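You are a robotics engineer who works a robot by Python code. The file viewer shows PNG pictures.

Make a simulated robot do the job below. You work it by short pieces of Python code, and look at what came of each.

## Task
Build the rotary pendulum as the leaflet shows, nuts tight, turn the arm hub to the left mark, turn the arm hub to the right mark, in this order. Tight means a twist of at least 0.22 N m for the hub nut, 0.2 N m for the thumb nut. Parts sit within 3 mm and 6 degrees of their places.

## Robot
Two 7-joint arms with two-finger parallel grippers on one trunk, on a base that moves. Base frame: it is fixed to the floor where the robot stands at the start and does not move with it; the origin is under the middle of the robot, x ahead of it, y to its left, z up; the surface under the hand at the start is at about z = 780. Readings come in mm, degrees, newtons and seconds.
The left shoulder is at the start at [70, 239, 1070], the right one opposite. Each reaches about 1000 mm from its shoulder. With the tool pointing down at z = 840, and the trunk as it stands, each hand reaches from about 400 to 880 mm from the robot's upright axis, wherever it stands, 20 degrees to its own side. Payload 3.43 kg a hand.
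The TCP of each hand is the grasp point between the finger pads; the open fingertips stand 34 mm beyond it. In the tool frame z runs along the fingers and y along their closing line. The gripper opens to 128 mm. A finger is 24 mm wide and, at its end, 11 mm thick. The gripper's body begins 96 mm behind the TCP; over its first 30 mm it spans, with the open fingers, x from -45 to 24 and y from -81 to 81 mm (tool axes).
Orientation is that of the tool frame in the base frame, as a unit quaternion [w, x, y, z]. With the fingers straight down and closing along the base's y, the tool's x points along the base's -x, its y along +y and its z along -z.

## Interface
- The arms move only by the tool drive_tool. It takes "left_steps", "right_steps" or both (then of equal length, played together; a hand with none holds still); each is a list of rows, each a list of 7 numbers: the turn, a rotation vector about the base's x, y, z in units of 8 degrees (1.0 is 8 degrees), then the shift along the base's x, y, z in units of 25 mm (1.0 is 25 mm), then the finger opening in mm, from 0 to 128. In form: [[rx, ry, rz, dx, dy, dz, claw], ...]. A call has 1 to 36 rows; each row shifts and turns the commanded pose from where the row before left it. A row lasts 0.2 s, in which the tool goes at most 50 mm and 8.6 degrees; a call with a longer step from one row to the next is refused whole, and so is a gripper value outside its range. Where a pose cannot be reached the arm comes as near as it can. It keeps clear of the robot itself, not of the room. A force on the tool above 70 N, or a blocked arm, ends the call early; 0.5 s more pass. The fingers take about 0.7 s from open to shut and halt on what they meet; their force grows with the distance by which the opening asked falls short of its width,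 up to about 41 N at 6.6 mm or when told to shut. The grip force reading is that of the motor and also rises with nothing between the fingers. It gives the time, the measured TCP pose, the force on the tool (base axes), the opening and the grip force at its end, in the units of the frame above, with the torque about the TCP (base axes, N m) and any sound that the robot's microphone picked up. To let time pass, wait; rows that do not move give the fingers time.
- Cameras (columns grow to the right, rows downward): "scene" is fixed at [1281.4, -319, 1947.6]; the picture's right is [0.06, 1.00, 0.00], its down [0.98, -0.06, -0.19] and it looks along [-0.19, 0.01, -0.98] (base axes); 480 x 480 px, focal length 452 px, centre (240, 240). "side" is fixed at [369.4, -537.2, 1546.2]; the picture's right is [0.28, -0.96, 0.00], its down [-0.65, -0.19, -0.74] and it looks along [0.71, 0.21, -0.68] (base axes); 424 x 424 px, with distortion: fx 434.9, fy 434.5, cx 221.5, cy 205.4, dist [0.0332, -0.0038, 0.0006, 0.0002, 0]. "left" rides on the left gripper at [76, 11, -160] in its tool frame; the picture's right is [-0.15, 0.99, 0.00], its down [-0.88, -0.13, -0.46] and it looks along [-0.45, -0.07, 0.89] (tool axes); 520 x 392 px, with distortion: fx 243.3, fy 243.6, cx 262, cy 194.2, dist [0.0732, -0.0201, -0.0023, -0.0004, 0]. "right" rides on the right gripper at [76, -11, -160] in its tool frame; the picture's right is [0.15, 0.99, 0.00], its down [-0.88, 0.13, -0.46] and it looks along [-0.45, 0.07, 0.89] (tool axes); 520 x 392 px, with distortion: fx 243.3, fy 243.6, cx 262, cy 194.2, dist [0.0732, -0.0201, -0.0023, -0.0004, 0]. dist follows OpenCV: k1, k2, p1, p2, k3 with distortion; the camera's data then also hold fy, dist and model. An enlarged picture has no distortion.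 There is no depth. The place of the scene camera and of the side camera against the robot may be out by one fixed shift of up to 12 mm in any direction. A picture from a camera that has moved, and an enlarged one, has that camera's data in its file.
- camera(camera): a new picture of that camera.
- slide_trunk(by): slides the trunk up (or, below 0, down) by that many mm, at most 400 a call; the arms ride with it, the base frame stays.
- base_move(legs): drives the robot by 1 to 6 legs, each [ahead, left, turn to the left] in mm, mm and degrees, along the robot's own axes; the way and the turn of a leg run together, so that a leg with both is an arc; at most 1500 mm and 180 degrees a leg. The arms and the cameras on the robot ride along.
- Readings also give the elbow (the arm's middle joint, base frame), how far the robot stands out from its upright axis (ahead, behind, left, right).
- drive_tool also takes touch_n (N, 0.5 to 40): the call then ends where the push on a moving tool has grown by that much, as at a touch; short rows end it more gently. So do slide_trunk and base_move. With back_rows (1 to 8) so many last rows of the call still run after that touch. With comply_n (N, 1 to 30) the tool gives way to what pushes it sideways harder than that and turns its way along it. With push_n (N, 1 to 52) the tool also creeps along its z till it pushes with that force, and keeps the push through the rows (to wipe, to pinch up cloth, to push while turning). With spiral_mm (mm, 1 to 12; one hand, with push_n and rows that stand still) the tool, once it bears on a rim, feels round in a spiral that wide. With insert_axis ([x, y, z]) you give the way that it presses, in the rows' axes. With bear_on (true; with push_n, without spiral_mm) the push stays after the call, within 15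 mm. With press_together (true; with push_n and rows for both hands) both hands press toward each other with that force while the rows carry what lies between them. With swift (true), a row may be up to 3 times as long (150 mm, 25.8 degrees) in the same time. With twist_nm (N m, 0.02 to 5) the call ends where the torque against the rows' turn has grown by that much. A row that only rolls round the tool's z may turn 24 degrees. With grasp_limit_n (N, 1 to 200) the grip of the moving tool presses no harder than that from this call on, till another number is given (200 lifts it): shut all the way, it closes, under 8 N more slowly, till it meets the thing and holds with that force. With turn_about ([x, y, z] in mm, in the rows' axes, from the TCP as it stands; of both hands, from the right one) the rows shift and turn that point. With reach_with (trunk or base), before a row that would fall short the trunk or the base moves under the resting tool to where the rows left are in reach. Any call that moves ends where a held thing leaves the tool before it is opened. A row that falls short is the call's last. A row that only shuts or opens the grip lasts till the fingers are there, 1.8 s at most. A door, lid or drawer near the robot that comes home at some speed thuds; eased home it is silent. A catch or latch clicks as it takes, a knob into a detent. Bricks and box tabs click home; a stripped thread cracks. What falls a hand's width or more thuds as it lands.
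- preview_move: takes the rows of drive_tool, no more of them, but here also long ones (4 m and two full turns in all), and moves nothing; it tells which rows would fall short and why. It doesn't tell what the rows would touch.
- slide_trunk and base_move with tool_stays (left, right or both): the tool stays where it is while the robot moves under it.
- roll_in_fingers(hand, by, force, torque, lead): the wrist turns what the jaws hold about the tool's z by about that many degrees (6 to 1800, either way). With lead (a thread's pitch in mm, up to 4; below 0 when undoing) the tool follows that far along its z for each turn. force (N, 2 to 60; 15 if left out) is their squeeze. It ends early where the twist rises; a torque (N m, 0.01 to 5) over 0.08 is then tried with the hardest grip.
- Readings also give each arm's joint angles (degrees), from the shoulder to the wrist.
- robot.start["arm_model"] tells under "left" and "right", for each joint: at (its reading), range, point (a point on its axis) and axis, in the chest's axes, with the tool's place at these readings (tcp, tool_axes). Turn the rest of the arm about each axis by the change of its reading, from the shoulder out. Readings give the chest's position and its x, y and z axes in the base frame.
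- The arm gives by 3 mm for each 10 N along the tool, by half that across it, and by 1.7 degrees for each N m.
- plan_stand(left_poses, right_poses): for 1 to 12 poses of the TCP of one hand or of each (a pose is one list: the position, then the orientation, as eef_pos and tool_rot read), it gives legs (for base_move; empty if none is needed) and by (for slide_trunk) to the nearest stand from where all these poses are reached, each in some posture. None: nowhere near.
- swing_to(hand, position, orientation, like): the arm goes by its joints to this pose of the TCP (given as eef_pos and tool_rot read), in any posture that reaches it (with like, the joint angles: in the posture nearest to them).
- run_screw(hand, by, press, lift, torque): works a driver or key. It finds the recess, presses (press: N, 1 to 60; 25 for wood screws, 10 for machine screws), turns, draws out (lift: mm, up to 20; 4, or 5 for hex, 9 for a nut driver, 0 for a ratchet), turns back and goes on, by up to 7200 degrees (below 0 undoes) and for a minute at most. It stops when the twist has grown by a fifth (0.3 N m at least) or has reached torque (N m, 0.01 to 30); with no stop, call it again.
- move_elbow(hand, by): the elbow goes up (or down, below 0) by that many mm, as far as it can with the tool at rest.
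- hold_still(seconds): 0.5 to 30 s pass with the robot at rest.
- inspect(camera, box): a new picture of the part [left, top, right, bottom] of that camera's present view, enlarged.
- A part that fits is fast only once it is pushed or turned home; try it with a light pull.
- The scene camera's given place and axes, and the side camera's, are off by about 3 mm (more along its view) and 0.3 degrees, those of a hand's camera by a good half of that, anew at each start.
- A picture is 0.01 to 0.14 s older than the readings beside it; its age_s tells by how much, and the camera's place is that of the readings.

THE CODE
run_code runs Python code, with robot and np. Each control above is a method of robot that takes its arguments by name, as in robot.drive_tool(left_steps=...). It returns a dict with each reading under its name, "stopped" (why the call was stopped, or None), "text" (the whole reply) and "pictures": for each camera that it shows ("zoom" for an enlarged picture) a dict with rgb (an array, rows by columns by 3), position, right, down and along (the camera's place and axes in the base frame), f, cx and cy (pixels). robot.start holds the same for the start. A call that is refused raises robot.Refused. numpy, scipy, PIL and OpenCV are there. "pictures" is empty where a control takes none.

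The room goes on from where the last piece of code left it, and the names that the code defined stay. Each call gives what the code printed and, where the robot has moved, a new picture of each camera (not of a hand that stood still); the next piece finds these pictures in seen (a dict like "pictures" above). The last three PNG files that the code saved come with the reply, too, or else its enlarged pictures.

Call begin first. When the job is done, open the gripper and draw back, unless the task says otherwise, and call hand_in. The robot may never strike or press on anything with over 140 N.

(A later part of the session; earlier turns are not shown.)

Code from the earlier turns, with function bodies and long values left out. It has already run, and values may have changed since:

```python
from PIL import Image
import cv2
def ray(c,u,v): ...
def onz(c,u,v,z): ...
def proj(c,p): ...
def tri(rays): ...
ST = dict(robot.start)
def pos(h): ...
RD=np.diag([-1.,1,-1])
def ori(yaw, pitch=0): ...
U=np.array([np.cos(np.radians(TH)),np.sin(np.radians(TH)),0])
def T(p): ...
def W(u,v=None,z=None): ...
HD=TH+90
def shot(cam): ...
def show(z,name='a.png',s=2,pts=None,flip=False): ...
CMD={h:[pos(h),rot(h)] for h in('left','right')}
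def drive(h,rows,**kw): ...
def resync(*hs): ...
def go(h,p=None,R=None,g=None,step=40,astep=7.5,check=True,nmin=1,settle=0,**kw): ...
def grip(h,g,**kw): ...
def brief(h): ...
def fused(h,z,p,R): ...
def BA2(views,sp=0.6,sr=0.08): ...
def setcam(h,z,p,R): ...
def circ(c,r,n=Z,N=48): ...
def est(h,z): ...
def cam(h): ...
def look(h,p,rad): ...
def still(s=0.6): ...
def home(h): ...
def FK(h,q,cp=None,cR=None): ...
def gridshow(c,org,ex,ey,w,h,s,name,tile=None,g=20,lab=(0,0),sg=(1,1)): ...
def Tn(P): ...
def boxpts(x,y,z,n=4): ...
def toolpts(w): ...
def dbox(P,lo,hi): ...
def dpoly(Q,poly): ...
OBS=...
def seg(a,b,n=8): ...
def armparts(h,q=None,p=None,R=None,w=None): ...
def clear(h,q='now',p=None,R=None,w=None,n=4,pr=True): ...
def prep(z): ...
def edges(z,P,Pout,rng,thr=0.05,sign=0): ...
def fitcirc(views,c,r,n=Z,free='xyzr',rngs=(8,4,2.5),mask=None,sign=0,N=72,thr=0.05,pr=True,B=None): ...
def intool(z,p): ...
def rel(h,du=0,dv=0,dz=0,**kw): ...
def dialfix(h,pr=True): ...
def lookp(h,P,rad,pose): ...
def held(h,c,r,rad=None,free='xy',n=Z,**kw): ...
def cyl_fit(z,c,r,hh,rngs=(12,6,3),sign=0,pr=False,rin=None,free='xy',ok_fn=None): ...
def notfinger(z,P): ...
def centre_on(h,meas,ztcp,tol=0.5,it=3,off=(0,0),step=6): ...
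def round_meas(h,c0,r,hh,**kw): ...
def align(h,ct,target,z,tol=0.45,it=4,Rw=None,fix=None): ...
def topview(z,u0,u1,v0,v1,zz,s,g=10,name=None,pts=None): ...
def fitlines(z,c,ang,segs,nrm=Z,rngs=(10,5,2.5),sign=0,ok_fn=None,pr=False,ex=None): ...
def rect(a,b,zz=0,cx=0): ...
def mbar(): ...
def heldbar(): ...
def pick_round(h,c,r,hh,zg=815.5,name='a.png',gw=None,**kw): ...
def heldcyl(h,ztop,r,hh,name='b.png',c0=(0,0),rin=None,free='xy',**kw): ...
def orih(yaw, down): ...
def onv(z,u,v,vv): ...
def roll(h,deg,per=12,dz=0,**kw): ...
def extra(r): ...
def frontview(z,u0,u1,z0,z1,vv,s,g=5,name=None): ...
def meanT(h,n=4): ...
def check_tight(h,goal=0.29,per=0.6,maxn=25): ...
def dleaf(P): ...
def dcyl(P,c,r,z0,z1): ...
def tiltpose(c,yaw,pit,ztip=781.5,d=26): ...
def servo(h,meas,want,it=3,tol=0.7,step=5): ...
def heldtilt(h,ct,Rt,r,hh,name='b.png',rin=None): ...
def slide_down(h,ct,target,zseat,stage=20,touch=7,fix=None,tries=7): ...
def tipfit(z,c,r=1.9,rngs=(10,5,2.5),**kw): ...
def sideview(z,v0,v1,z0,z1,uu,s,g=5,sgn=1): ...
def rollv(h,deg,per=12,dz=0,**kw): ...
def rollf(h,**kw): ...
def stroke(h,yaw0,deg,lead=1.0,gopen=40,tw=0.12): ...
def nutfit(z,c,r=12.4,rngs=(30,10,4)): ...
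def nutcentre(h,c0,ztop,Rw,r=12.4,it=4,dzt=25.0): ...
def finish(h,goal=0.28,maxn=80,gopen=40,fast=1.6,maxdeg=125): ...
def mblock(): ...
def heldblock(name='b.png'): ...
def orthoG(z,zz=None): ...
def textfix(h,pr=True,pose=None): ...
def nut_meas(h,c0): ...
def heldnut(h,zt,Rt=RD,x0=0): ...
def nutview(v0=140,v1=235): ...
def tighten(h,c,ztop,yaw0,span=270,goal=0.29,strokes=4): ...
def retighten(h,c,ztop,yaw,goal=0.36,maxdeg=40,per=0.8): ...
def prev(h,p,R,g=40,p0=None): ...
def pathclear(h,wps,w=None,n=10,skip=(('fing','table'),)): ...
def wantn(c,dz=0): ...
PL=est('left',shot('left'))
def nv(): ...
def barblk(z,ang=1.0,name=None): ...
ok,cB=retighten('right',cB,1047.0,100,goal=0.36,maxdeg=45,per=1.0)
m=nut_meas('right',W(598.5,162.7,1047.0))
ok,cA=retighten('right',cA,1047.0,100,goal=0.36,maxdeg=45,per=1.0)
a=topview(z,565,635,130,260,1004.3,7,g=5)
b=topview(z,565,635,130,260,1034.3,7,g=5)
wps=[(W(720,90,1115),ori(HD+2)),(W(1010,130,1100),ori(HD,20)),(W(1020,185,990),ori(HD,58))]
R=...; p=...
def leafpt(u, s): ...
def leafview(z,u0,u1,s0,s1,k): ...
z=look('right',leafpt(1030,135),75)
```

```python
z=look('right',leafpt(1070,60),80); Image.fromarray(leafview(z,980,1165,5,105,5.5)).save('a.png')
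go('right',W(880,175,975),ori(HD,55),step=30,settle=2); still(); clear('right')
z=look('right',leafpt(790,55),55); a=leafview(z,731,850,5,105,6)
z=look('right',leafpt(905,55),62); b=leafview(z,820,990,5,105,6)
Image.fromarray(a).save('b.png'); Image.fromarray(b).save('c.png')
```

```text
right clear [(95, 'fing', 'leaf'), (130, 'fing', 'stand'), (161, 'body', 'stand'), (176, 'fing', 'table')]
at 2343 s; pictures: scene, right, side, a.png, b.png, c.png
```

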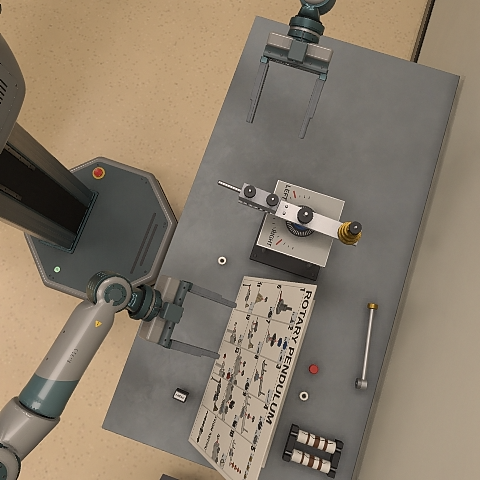

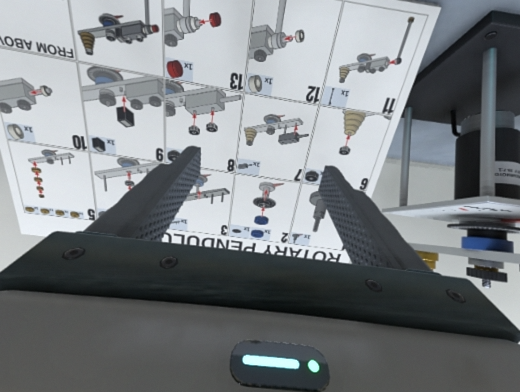

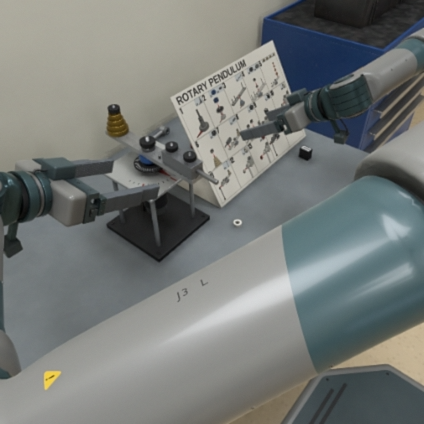

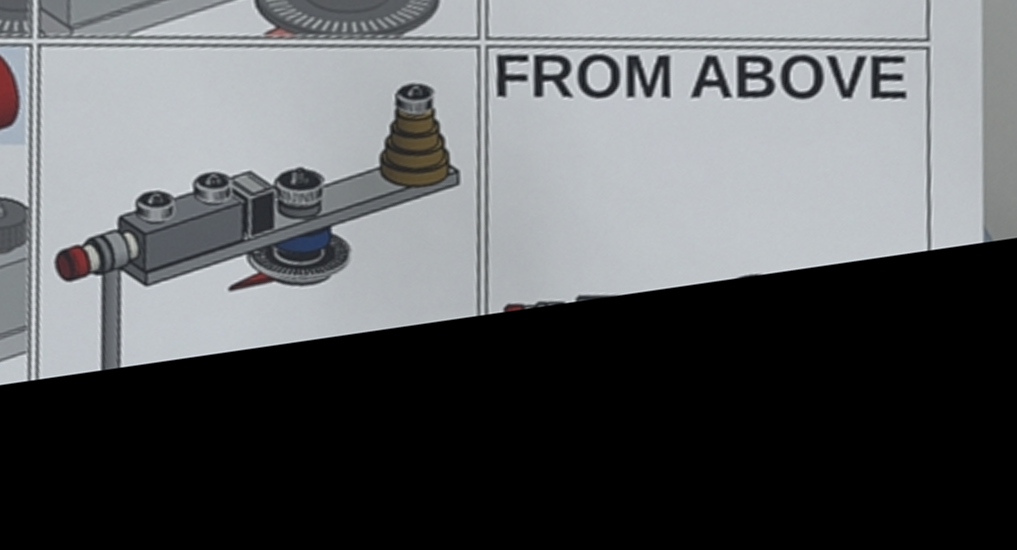

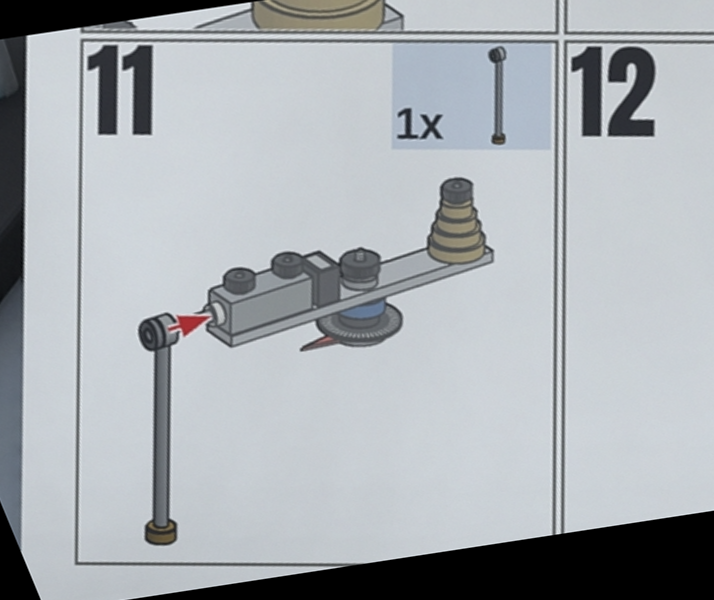

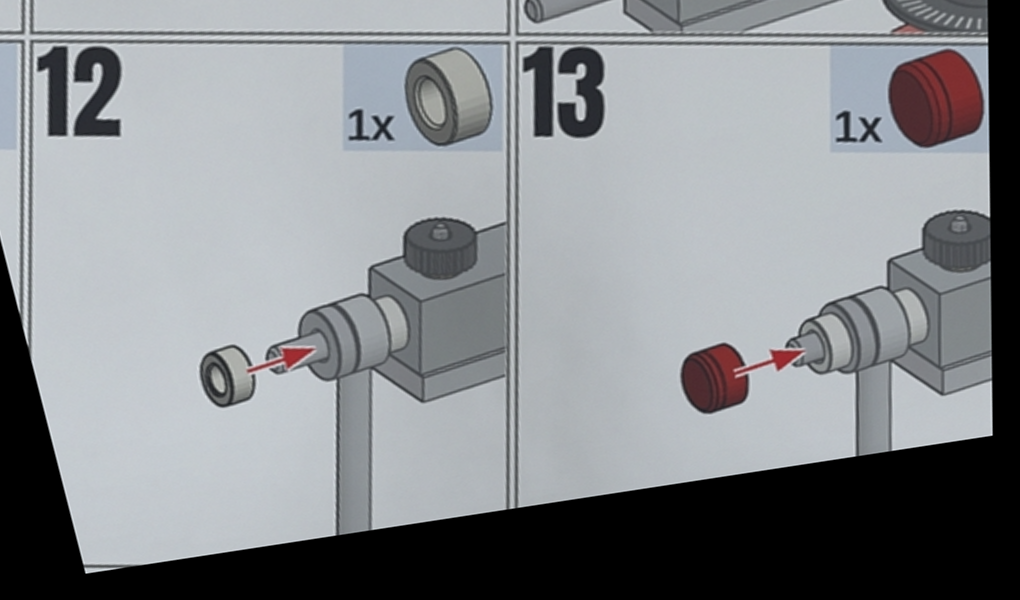

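```python
R90=ori(HD+90)
wps=[(W(950,110,980),ori(HD,20)),(W(1064,120,930),R90),(W(1064,147,880),R90)]
if pathclear('right',wps,60)>15:
    for p,R in wps: go('right',p,R,g=60,step=35); clear('right')
    go('right',settle=2); still()
z=look('right',W(1064,147,800),36); show(z,'a.png'); brief('right')
zs1=z
```

```text
path [(96, 'fing', 'leaf', 0.0), (91, 'fing', 'leaf', 1.0), (43, 'fing', 'leaf', 1.0)]
right clear [(154, 'fing', 'leaf'), (183, 'fing', 'table'), (215, 'box', 'leaf'), (217, 'body', 'leaf')]
right clear [(91, 'fing', 'leaf'), (106, 'body', 'leaf'), (134, 'fing', 'table'), (167, 'box', 'leaf')]
right clear [(44, 'fing', 'leaf'), (59, 'body', 'leaf'), (85, 'fing', 'table'), (120, 'box', 'leaf')]
right t=2350 T [1065.   145.7  880.1] cmd [1064.5  146.5  880. ] z [-0.004 -0.001 -1.   ] yaw 90.0 F [ 0.6  0.2 -0.4] Tq [-0.01  0.02 -0.02] w 60.4 gf 0.0 j [67.0, 55.7, -96.4, 96.7, 73.1, -66.6, -45.3]
at 2350 s; pictures: scene, right, side, a.png
```

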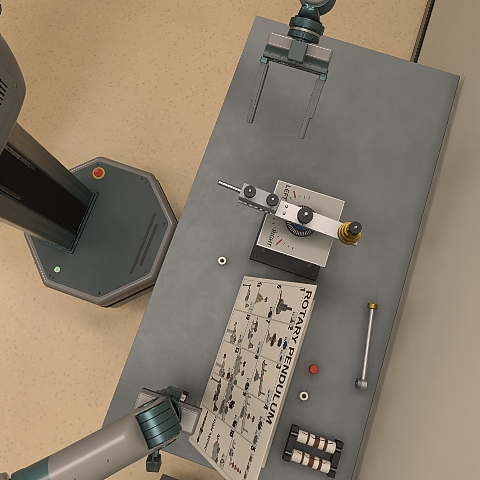

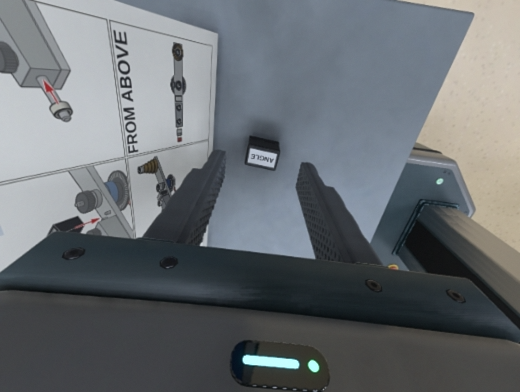

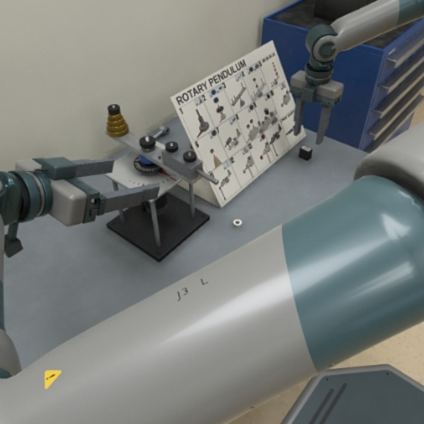

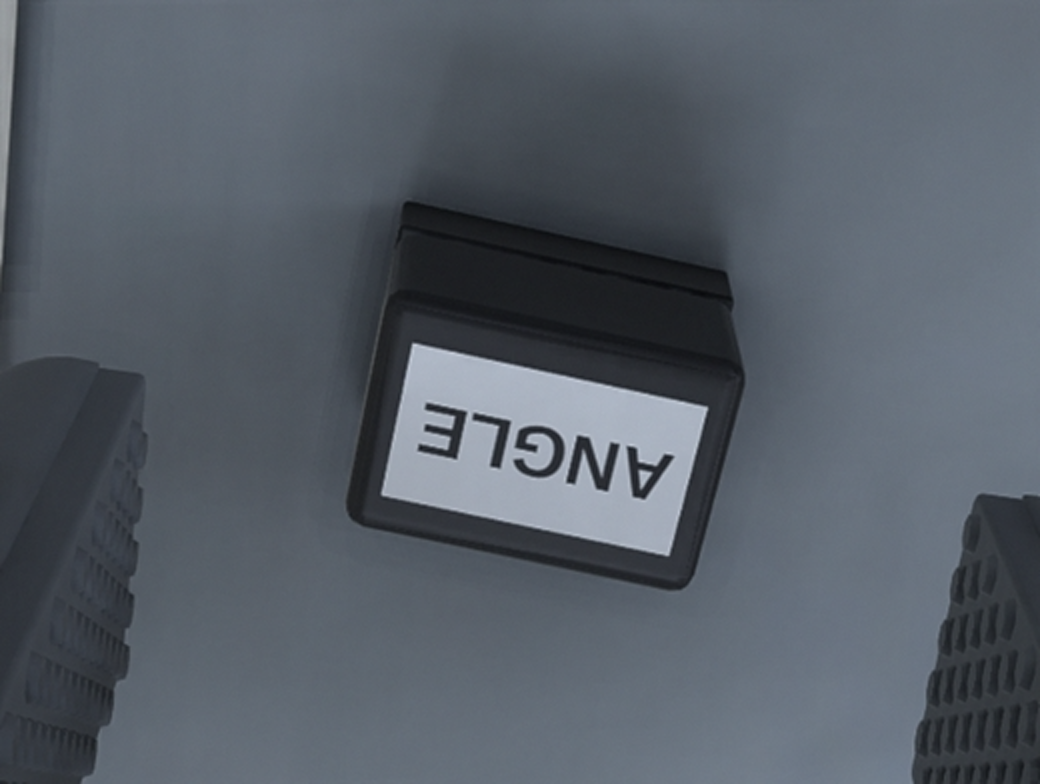

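```python
def labelcorners(z):
    g=cv2.cvtColor(z['rgb'],cv2.COLOR_RGB2GRAY).astype(np.float32); g=cv2.GaussianBlur(g,(0,0),0.8)
    H,Wd=g.shape; best=None
    for thr in (140,120,100,160,80):
        n,lab,stt,cen=cv2.connectedComponentsWithStats((g>thr).astype(np.uint8))
        for i in range(1,n):
            x,y,w,h,a=stt[i]
            if a<1500 or x<=1 or y<=1 or x+w>=Wd-1 or y+h>=H-1: continue
            cnt=max(cv2.findContours((lab==i).astype(np.uint8),cv2.RETR_EXTERNAL,cv2.CHAIN_APPROX_NONE)[0],key=len)
            ap=cv2.approxPolyDP(cnt,4,True)
            if len(ap)==4:
                d=np.linalg.norm(cen[i]-[Wd/2,H/2])
                if best is None or d<best[0]: best=(d,ap[:,0].astype(float)+0.5)
        if best: break
    return best[1]
go('right',W(1020,147,870),R90,settle=2); still()
zs2=look('right',W(1064,147,800),36); show(zs2,'a.png')
q1=labelcorners(zs1); q2=labelcorners(zs2); P=[]
for a in q1:
    Pa=onz(zs1,*a,812); b=q2[np.argmin(np.linalg.norm(q2-proj(zs2,Pa),axis=1))]
    pt,res=tri([ray(zs1,*a),ray(zs2,*b)]); P.append(pt); print(T(pt).round(2),np.round(res,2))
P=np.array(P); print('centre',T(P.mean(0)),[np.linalg.norm(P[i]-P[i-1]).round(2) for i in range(4)])
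b1=onz(zs1,405/2,202/2,780); b2=onz(zs1,727/2,271/2,780); print(T(b1),T(b2),np.linalg.norm(b1-b2))
```

```text
[1070.22  158.52  810.19] [0.36 0.36]
[1055.93  159.34  808.43] [0.36 0.36]
[1054.29  133.44  808.64] [0.33 0.33]
[1067.99  132.63  808.25] [0.25 0.25]
centre [1062.107  145.981  808.879] [np.float64(26.06), np.float64(14.43), np.float64(25.96), np.float64(13.73)]
[1075.047  160.903  780.   ] [1072.945  129.453  780.   ] 31.52026271844592
at 2352 s; pictures: scene, right, side, a.png
```

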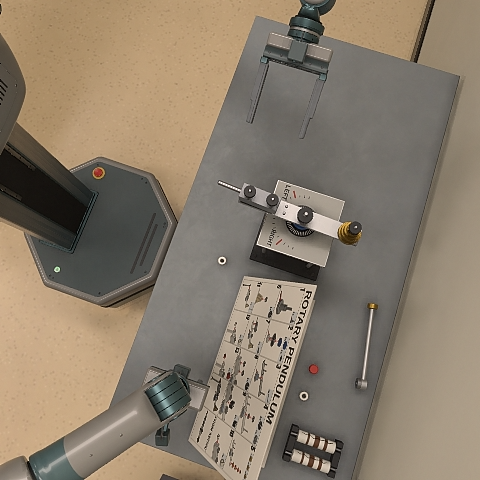

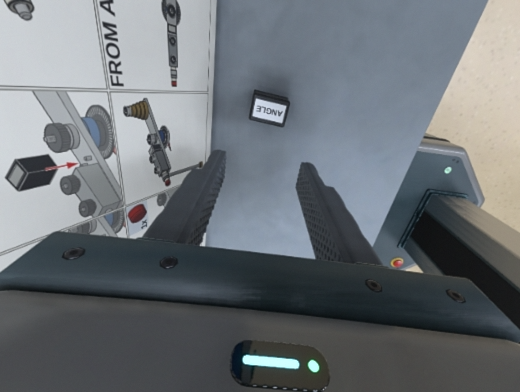

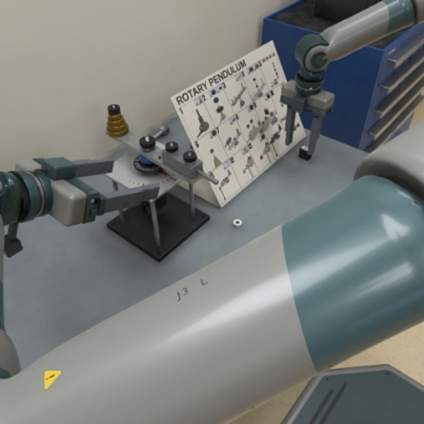

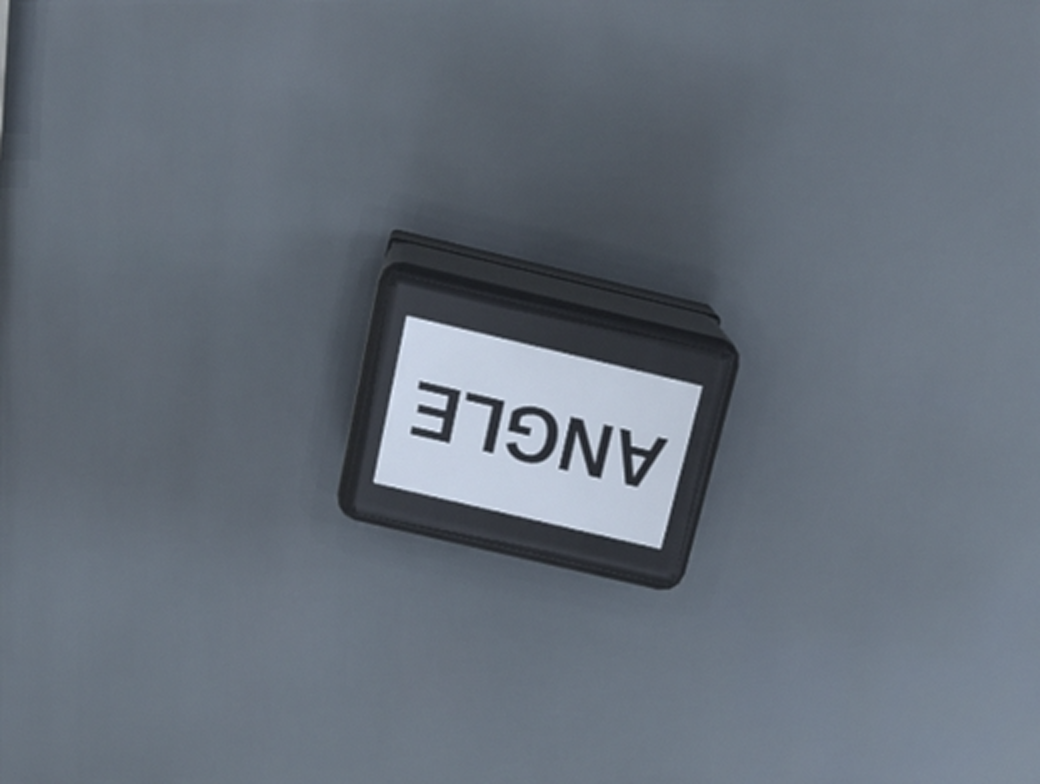

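```python
HS=810.5
def labelfit(z,c,ang):
    c,ang,Pp=fitlines(z,c,ang,rect(13,7),rngs=(16,7,3),sign=-1); return c,ang,Pp
st={'c':W(1062.8,146,HS),'a':85.8}
def sm():
    z=look('right',st['c'],26); st['c'],st['a'],st['P']=labelfit(z,st['c'],st['a']); return z,st['c']
Rs=ori(HD+85.8)
go('right',W(1062.8,146,860),Rs,g=52,settle=2); still()
z,c=centre_on('right',sm,836,it=1,tol=0.8); print(st['a'])
go('right',None,ori(HD+st['a']),settle=2)
z,c=centre_on('right',sm,822,tol=0.4,step=4); print(st['a'])
show(z,'a.png',pts=[st['P']]); clear('right'); brief('right')
```

```text
part in tool [-0.29  0.62 49.2 ] T [1062.7  146.9  810.5] tcp z 859.7
  part in tool [ 0.4   0.17 26.3 ] T [1062.4  146.7  810.5] tcp z 836.8
85.69554548684229
  part in tool [ 0.33  0.16 26.4 ] T [1062.4  146.8  810.5] tcp z 836.9
  part in tool [-0.6   0.04 11.34] T [1062.   145.9  810.5] tcp z 821.8
  part in tool [-0.55  0.03 11.34] T [1062.1  145.9  810.5] tcp z 821.8
  part in tool [ 0.23 -0.36 11.25] T [1061.9  146.3  810.5] tcp z 821.8
85.72276003966469
right clear [(20, 'fing', 'leaf'), (27, 'fing', 'table'), (30, 'body', 'leaf'), (90, 'box', 'leaf')]
right t=2360 T [1061.8  146.   822.6] cmd [1061.8  145.8  822.1] z [ 0.002  0.002 -1.   ] yaw 85.8 F [ 0.4 -0.1  0. ] Tq [-0.01 -0.05  0.  ] w 52.3 gf 0.1 j [61.6, 52.4, -96.9, 90.7, 69.9, -61.4, -41.7]
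at 2361 s; pictures: scene, right, side, a.png
```

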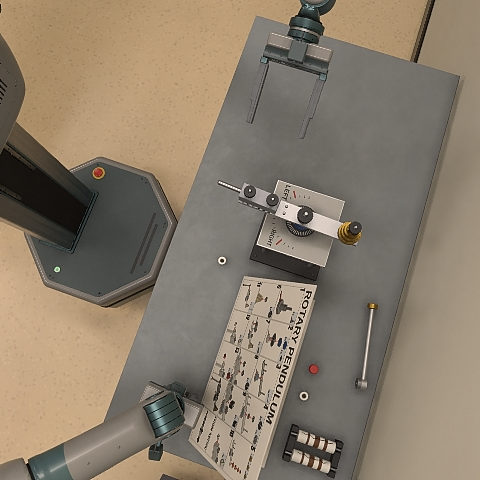

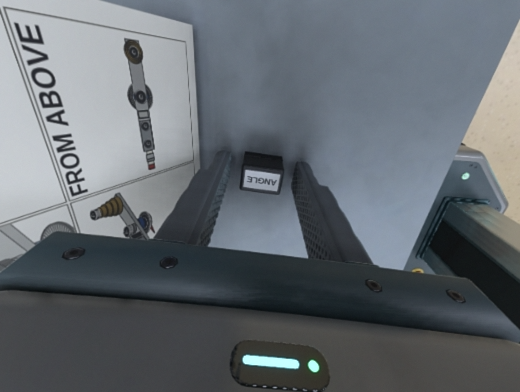

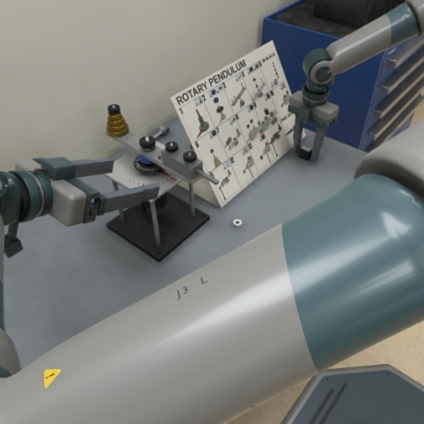

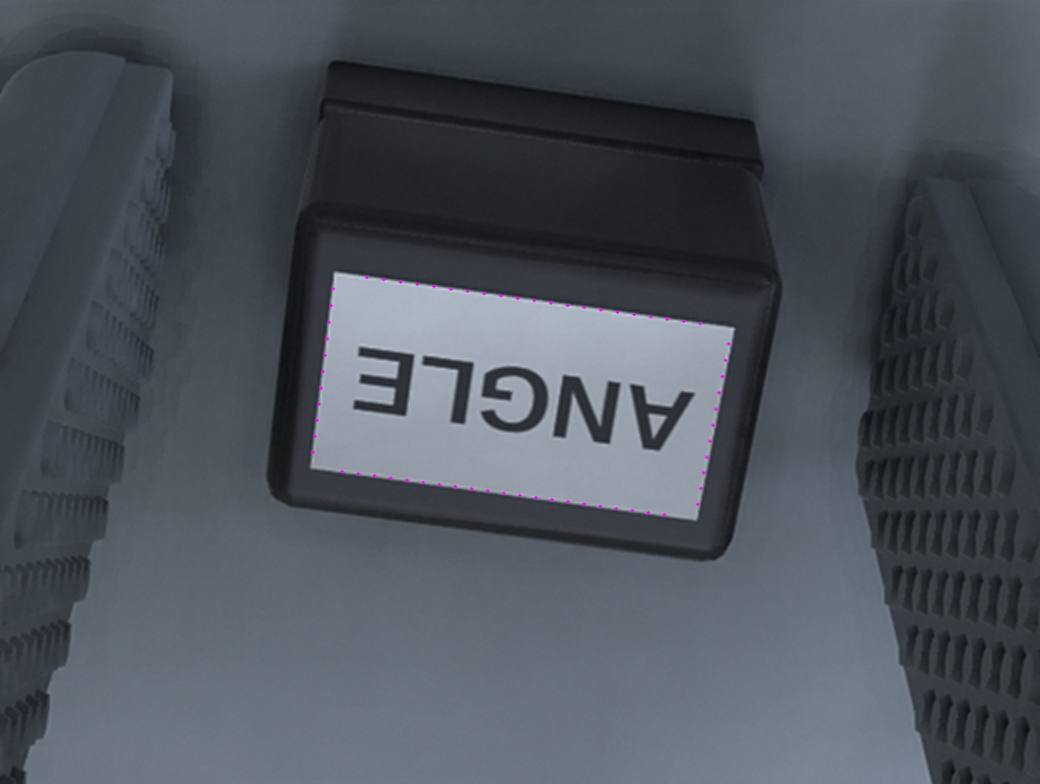

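```python
grip('right',0); still(0.5); brief('right')
rel('right',dz=12,dv=-4,step=5)
def heldlabel(zt=11.3):
    z=lookp('right',RD@np.array([0,0,zt]),26,(np.zeros(3),RD))
    c,a,Pp=fitlines(z,RD@np.array([0,0,zt]),90,rect(13,7),rngs=(16,7,3),sign=-1,ex=np.array([1.,0,0])); print('label in tool',(RD.T@c).round(2),'ang %.2f'%(a-90)); return RD.T@c,a-90
cts,asn=heldlabel()
wps=[(W(1055,110,930),Rs),(W(950,110,1120),ori(HD+60)),(W(640,190,1125),ori(HD+88))]
if pathclear('right',wps,32)>15:
    for p,R in wps: go('right',p,R,step=35); clear('right')
go('left',W(430,235,1080),ori(HD-90,65),settle=2); clear('left'); still()
p,R=textfix('right'); zp1=lookp('right',W(598.5,244.7,1013),25,(p,R)); show(zp1,'a.png',pts=[circ(W(590.6,245.1,1013),1.9),circ(W(606.6,244.3,1013),1.9)])
```

```text
right t=2362 T [1061.1  145.4  820.5] cmd [1061.6  145.7  821.7] z [ 0.002  0.    -1.   ] yaw 85.8 F [-0.1  0.5  0.1] Tq [-0.01 -0.04  0.02] w 31.2 gf 41.2 j [61.6, 52.3, -96.9, 90.6, 70.0, -61.4, -41.7]
label in tool [ 0.43  0.03 11.3 ] ang -0.13
path [(37, 'fing', 'leaf', 0.0), (111, 'fing', 'leaf', 0.0), (55, 'fing', 'blk', 1.0)]
right clear [(114, 'body', 'leaf'), (126, 'fing', 'leaf'), (136, 'fing', 'table'), (173, 'box', 'leaf')]
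right clear [(210, 'body', 'leaf'), (212, 'fing', 'leaf'), (252, 'box', 'leaf'), (291, 'flange', 'leaf')]
right clear [(57, 'fing', 'blk'), (61, 'fing', 'bar'), (102, 'fing', 'shaft'), (150, 'body', 'blk')]
left clear [(129, 'fing', 'blk'), (135, 'fing', 'stand'), (145, 'fing', 'bar'), (149, 'fing', 'shaft')]
textfix 100 u range 128.0 [-0.44 -0.73 -0.29 -0.13 -0.04 -0.14] rms 0.61
at 2371 s; pictures: scene, right, left, side, a.png
```

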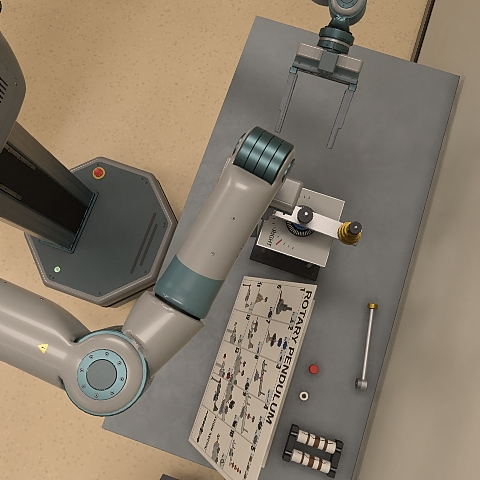

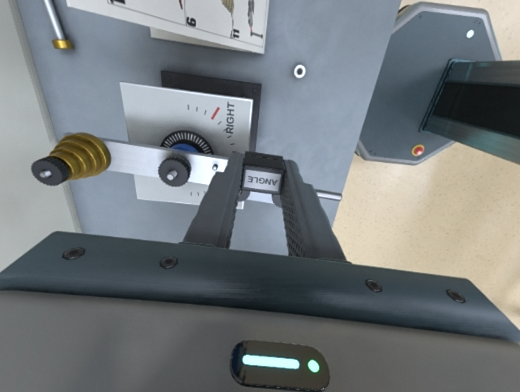

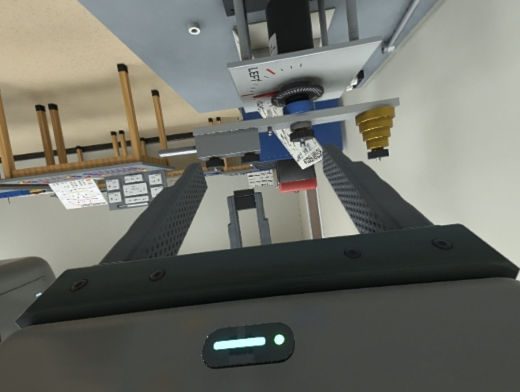

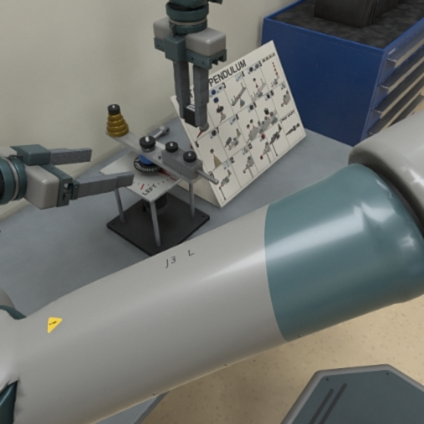

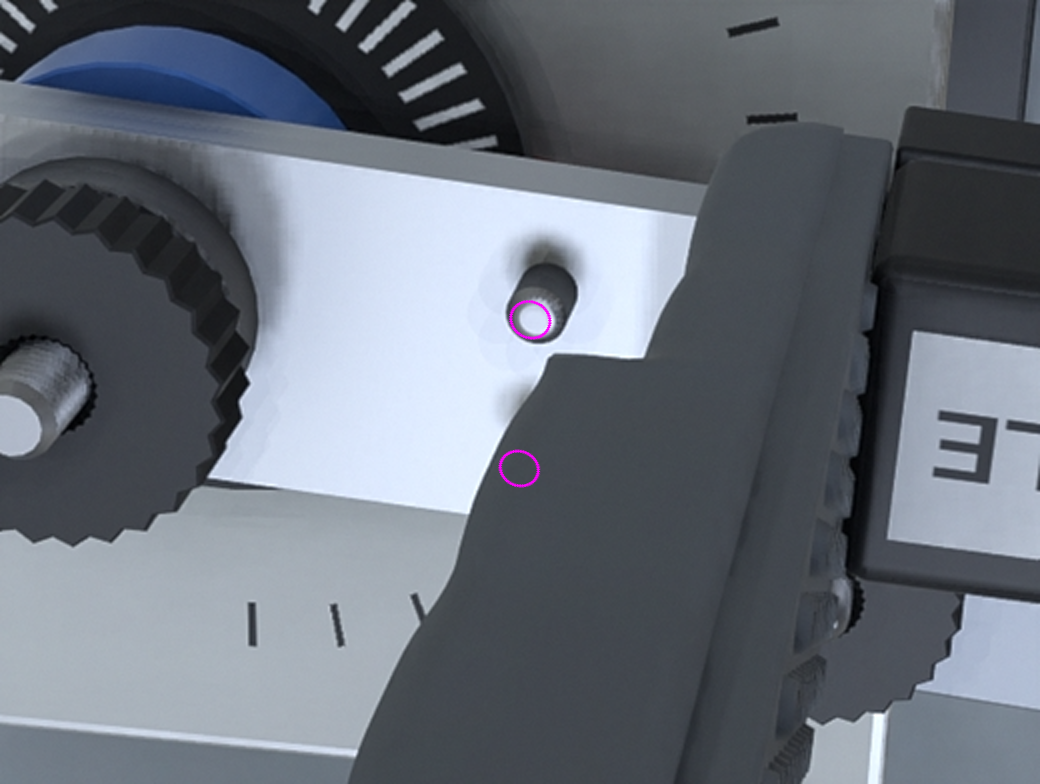

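```python
PINS=W(598.6,244.6,1013); Rp=ori(HD-2.7)
go('right',W(598.6,244.6,1112),Rp,step=20,settle=2); still(); clear('right')
cts,asn=heldlabel(); ct=np.array([cts[0],cts[1],41.8])
p,R=align('right',ct,PINS,1100,tol=0.6,it=2,Rw=Rp,fix=textfix)
p,R=align('right',ct,PINS,1060,tol=0.35,it=5,Rw=Rp,fix=textfix); print('yaw',np.degrees(np.arctan2(-R[0,1],R[1,1]))-HD)
PL=est('left',shot('left'))
def sv(): return sideview(lookp('left',W(590,245,1025),34,PL),205,285,995,1060,590,10)
Image.fromarray(sv()).save('a.png'); brief('right')
z=lookp('right',W(598.6,244.6,1030),40,(p,R)); show(z,'b.png')
```

```text
right clear [(42, 'fing', 'blk'), (45, 'fing', 'bar'), (64, 'fing', 'shaft'), (116, 'fing', 'wts')]
label in tool [ 0.39  0.01 11.3 ] ang -0.10
  err [-0.31 -0.41] z 1112.0
  err [ 0.42 -0.18] z 1099.2
  err [ 0.43 -0.18] z 1099.2
  err [-0.36  0.61] z 1059.5
  err [-0.32  0.65] z 1059.6
  err [-0.36 -0.1 ] z 1059.2
  err [ 0.41 -0.47] z 1060.2
  err [ 0.34 -0.48] z 1060.1
yaw -2.6716809341832715
right t=2385 T [ 597.6  244.8 1060.6] cmd [ 598.2  244.6 1060.5] z [ 0.  0. -1.] yaw -2.6 F [ 0.1  1.1 -0.1] Tq [0.01 0.02 0.  ] w 31.2 gf 40.6 j [81.4, 1.5, -87.4, 71.0, 80.9, -89.3, 71.3]
at 2385 s; pictures: scene, right, side, a.png, b.png
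```

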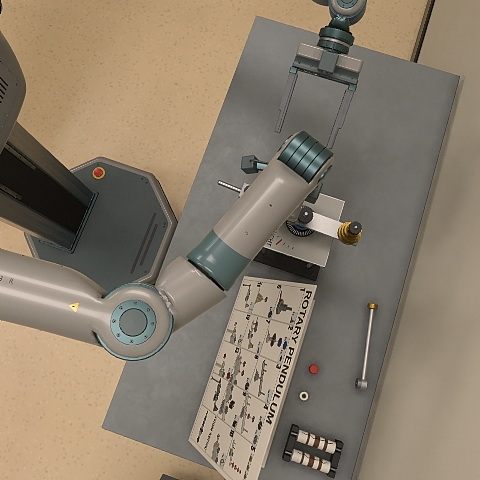

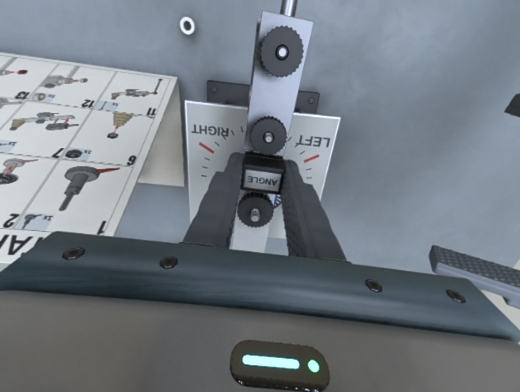

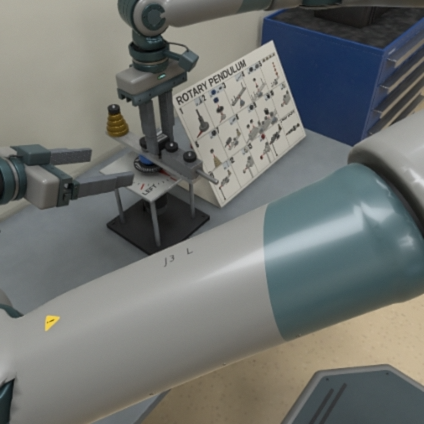

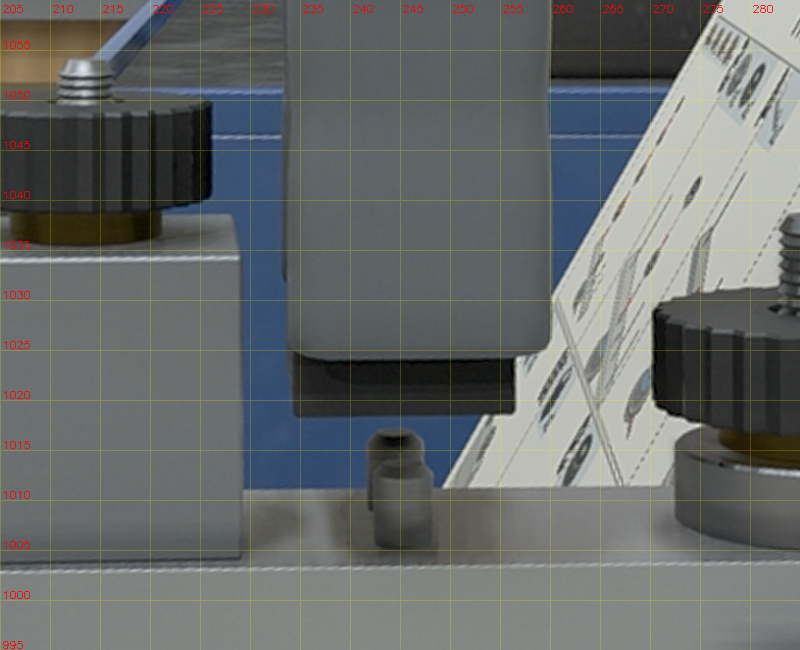

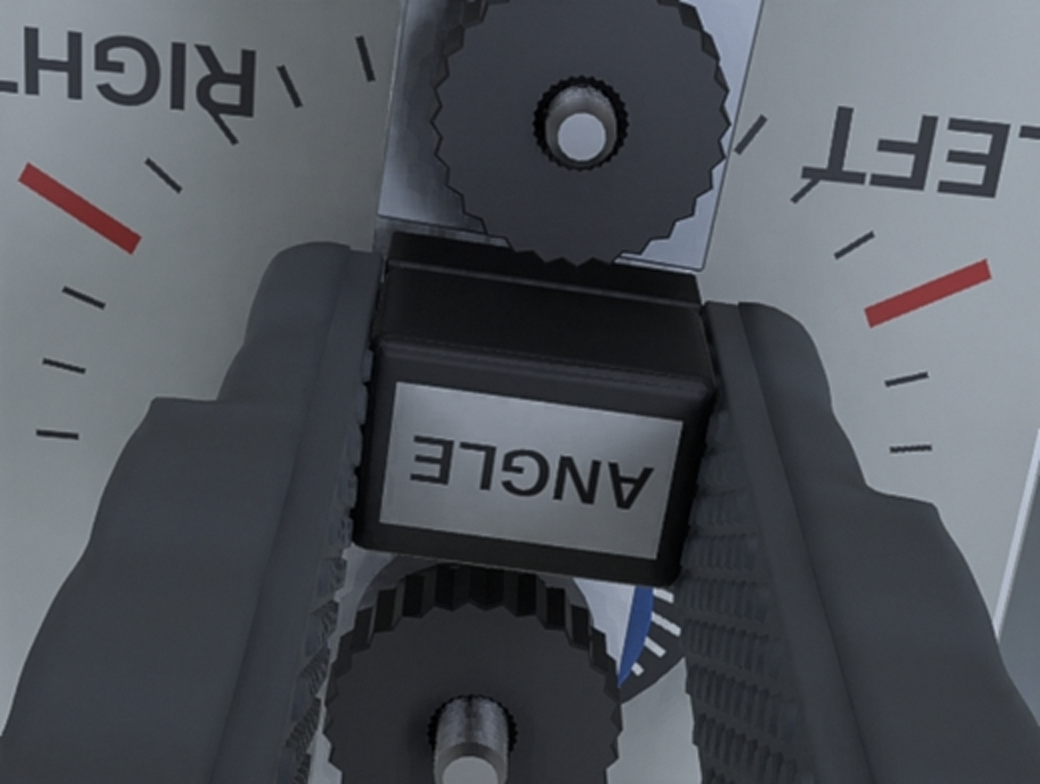

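```python
go('right',CMD['right'][0]+0.2*U+[0,0,-18],step=1,touch_n=7,check=False); extra(ST) if False else None
print(ST['text'][-300:]); still(0.5); brief('right')
p,R=textfix('right'); print(T(p+R@ct))
Image.fromarray(sv()).save('a.png')
```

```text
tool's z of: [100.0, -240.0]
trunk travel left (down, up): [-850.0, 90.0]
robot x, y, heading: [871.0, -848.9, 67.2]
stands out: [702.0, 299.0, 649.0, 301.0]
chest position: [867.7, -839.6, 1372.7]
chest axes: [[0.386, 0.9225, -0.0043], [-0.9225, 0.386, -0.0019], [-0.0001, 0.0047, 1.0]]
heard: snap
right t=2390 T [ 598.  246. 1046.] cmd [ 598.3  245.  1043.4] z [ 0.002 -0.001 -1.   ] yaw -2.6 F [-0.2  1.4  7.5] Tq [-0.02 -0.07 -0.01] w 31.2 gf 40.5 j [80.5, 1.4, -88.6, 70.2, 80.5, -87.8, 70.9]
textfix 211 u range 147.0 [ 0.42 -0.51  0.12  0.04  0.02 -0.05] rms 0.34
[ 598.547  245.327 1004.177]
at 2390 s; pictures: scene, right, side, a.png
```

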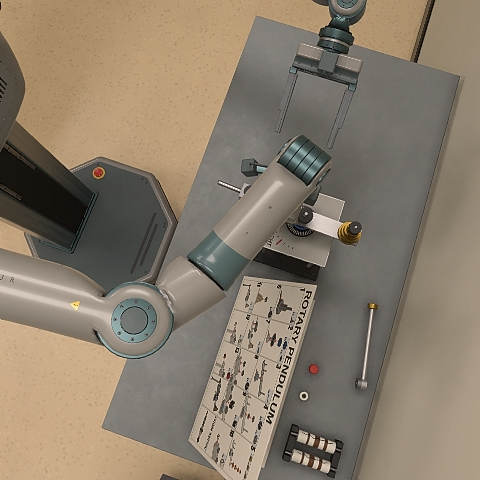

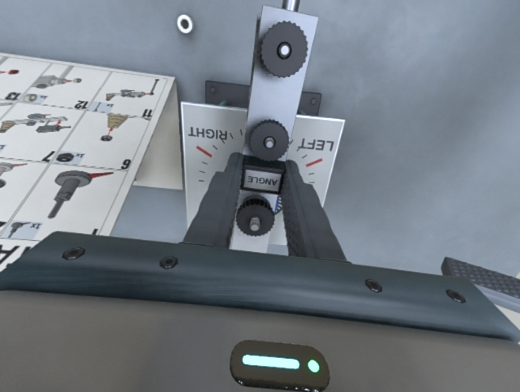

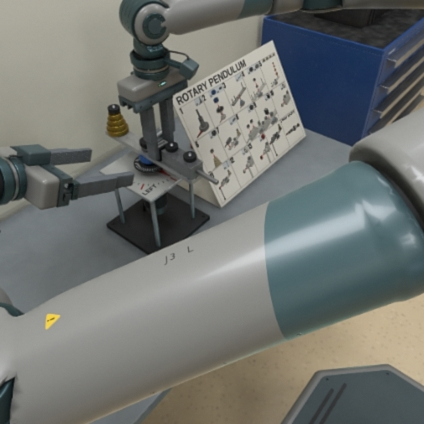

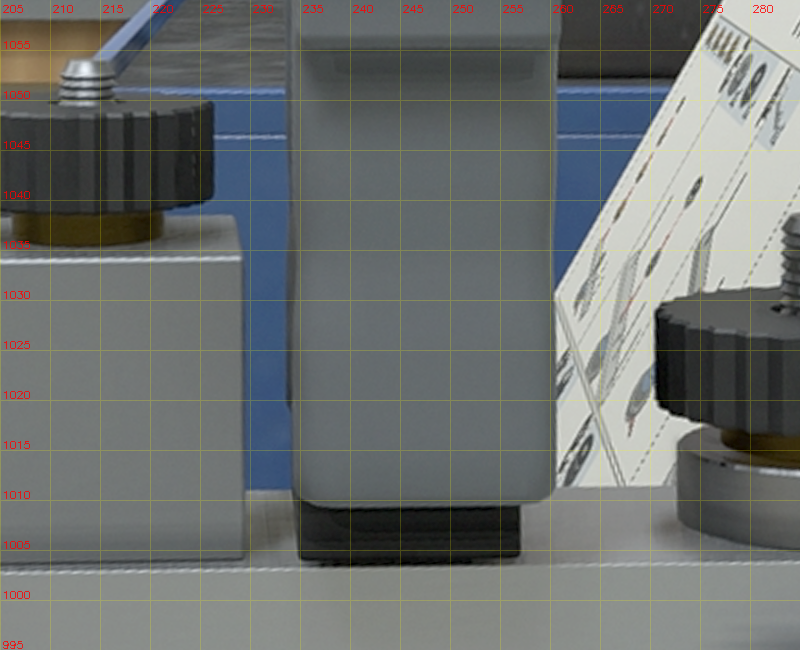

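```python
def snd(r=None):
    t=(r or ST)['text']; return [l for l in t.split('\n') if 'heard' in l]
r=go('right',CMD['right'][0]+[0,0,-2],step=0.7,check=False); print(snd(r)); r=still(0.5); brief('right')
for i in range(8):
    r=drive('right',[[0,0,0,0,0,0.9/25,0]]); s=snd(r); r=still(0.5); F=r['right_wrist_force']; print(i,round(pos('right')[2],1),round(F[2],1),s)
    if F[2]<-2.8: break
a=sv()
drive('right',[[0,0,0,0,0,-1.0/25,0]]); still(0.5); grip('right',48); still(0.5); resync('right'); rel('right',dz=60,step=10)
Image.fromarray(np.vstack([a[300:],sv()[150:]])).save('a.png')
```

```text
off command [0.087 1.138 4.597] [0.024 0.015 0.028]
[]
right t=2391 T [ 598.  246. 1046.] cmd [ 598.2  245.2 1042.6] z [-0.     0.003 -1.   ] yaw -2.6 F [-0.9  2.9 10.7] Tq [-0.06 -0.1   0.05] w 31.2 gf 41.2 j [80.5, 1.4, -88.6, 70.3, 80.4, -87.8, 70.9]
0 1046.0 8.6 []
1 1046.0 6.9 []
2 1046.0 6.4 []
3 1046.0 4.0 []
4 1046.1 1.8 []
5 1046.1 -1.0 []
6 1046.1 -1.4 []
7 1046.1 -3.8 []
at 2402 s; pictures: scene, right, side, a.png
```

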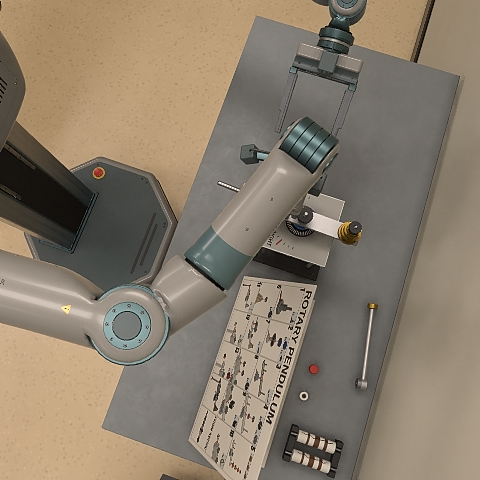

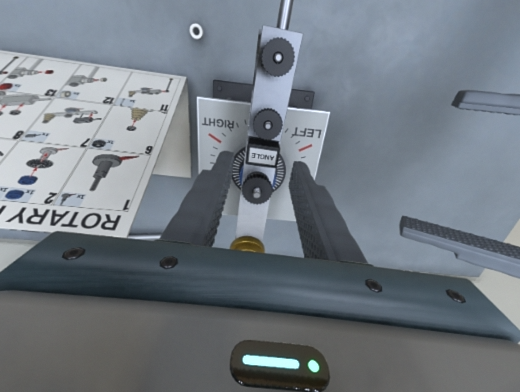

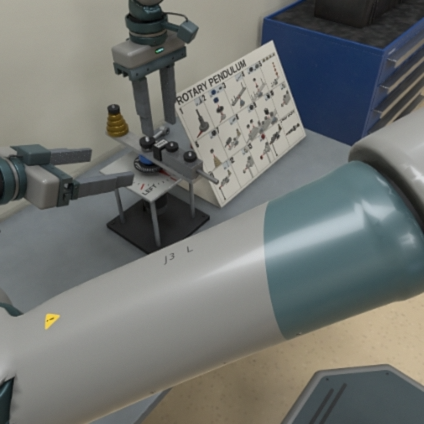

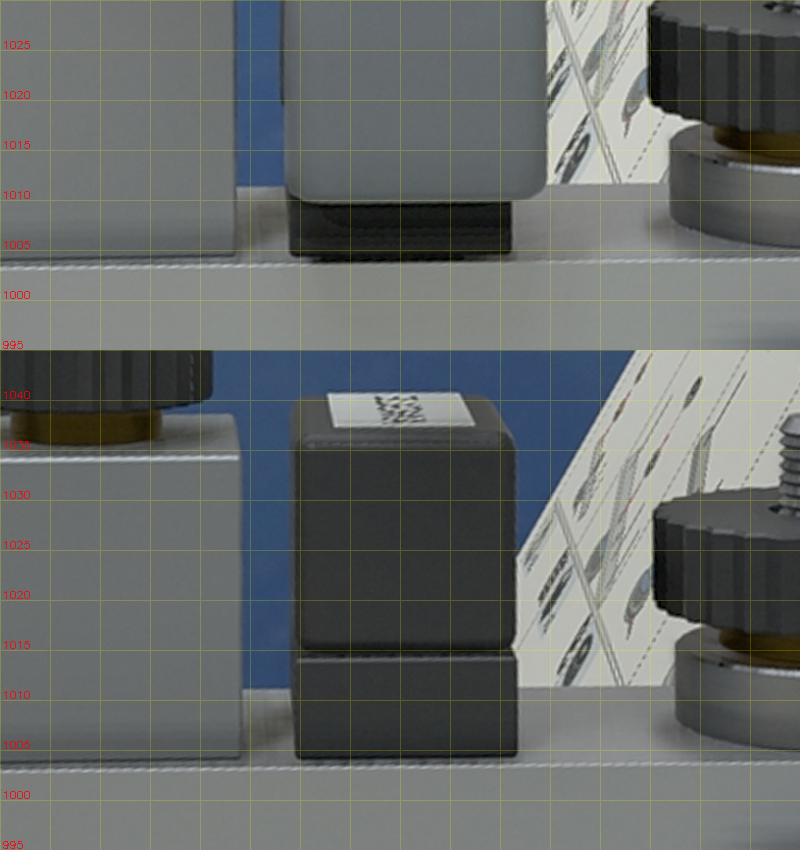

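```python
go('left',W(430,330,1090),ori(HD-90,65),settle=2); still(); clear('left')
z=look('left',W(605,388,1040),42); Image.fromarray(sideview(z,345,430,990,1085,605,8)).save('a.png')
print(prev('right',W(605.4,387.6,1125),ori(HD+60))[:300])
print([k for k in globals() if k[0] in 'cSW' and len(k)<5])
```

```text
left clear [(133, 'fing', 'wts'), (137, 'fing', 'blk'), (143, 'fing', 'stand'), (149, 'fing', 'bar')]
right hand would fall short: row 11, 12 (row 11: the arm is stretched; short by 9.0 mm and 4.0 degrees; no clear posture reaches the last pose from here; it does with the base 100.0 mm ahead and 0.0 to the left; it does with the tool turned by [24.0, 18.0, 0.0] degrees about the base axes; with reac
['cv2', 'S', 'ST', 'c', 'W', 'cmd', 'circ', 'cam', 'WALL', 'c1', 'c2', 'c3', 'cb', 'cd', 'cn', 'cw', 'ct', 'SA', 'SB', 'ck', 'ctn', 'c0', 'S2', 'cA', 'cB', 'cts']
at 2404 s; pictures: scene, left, side, a.png
```

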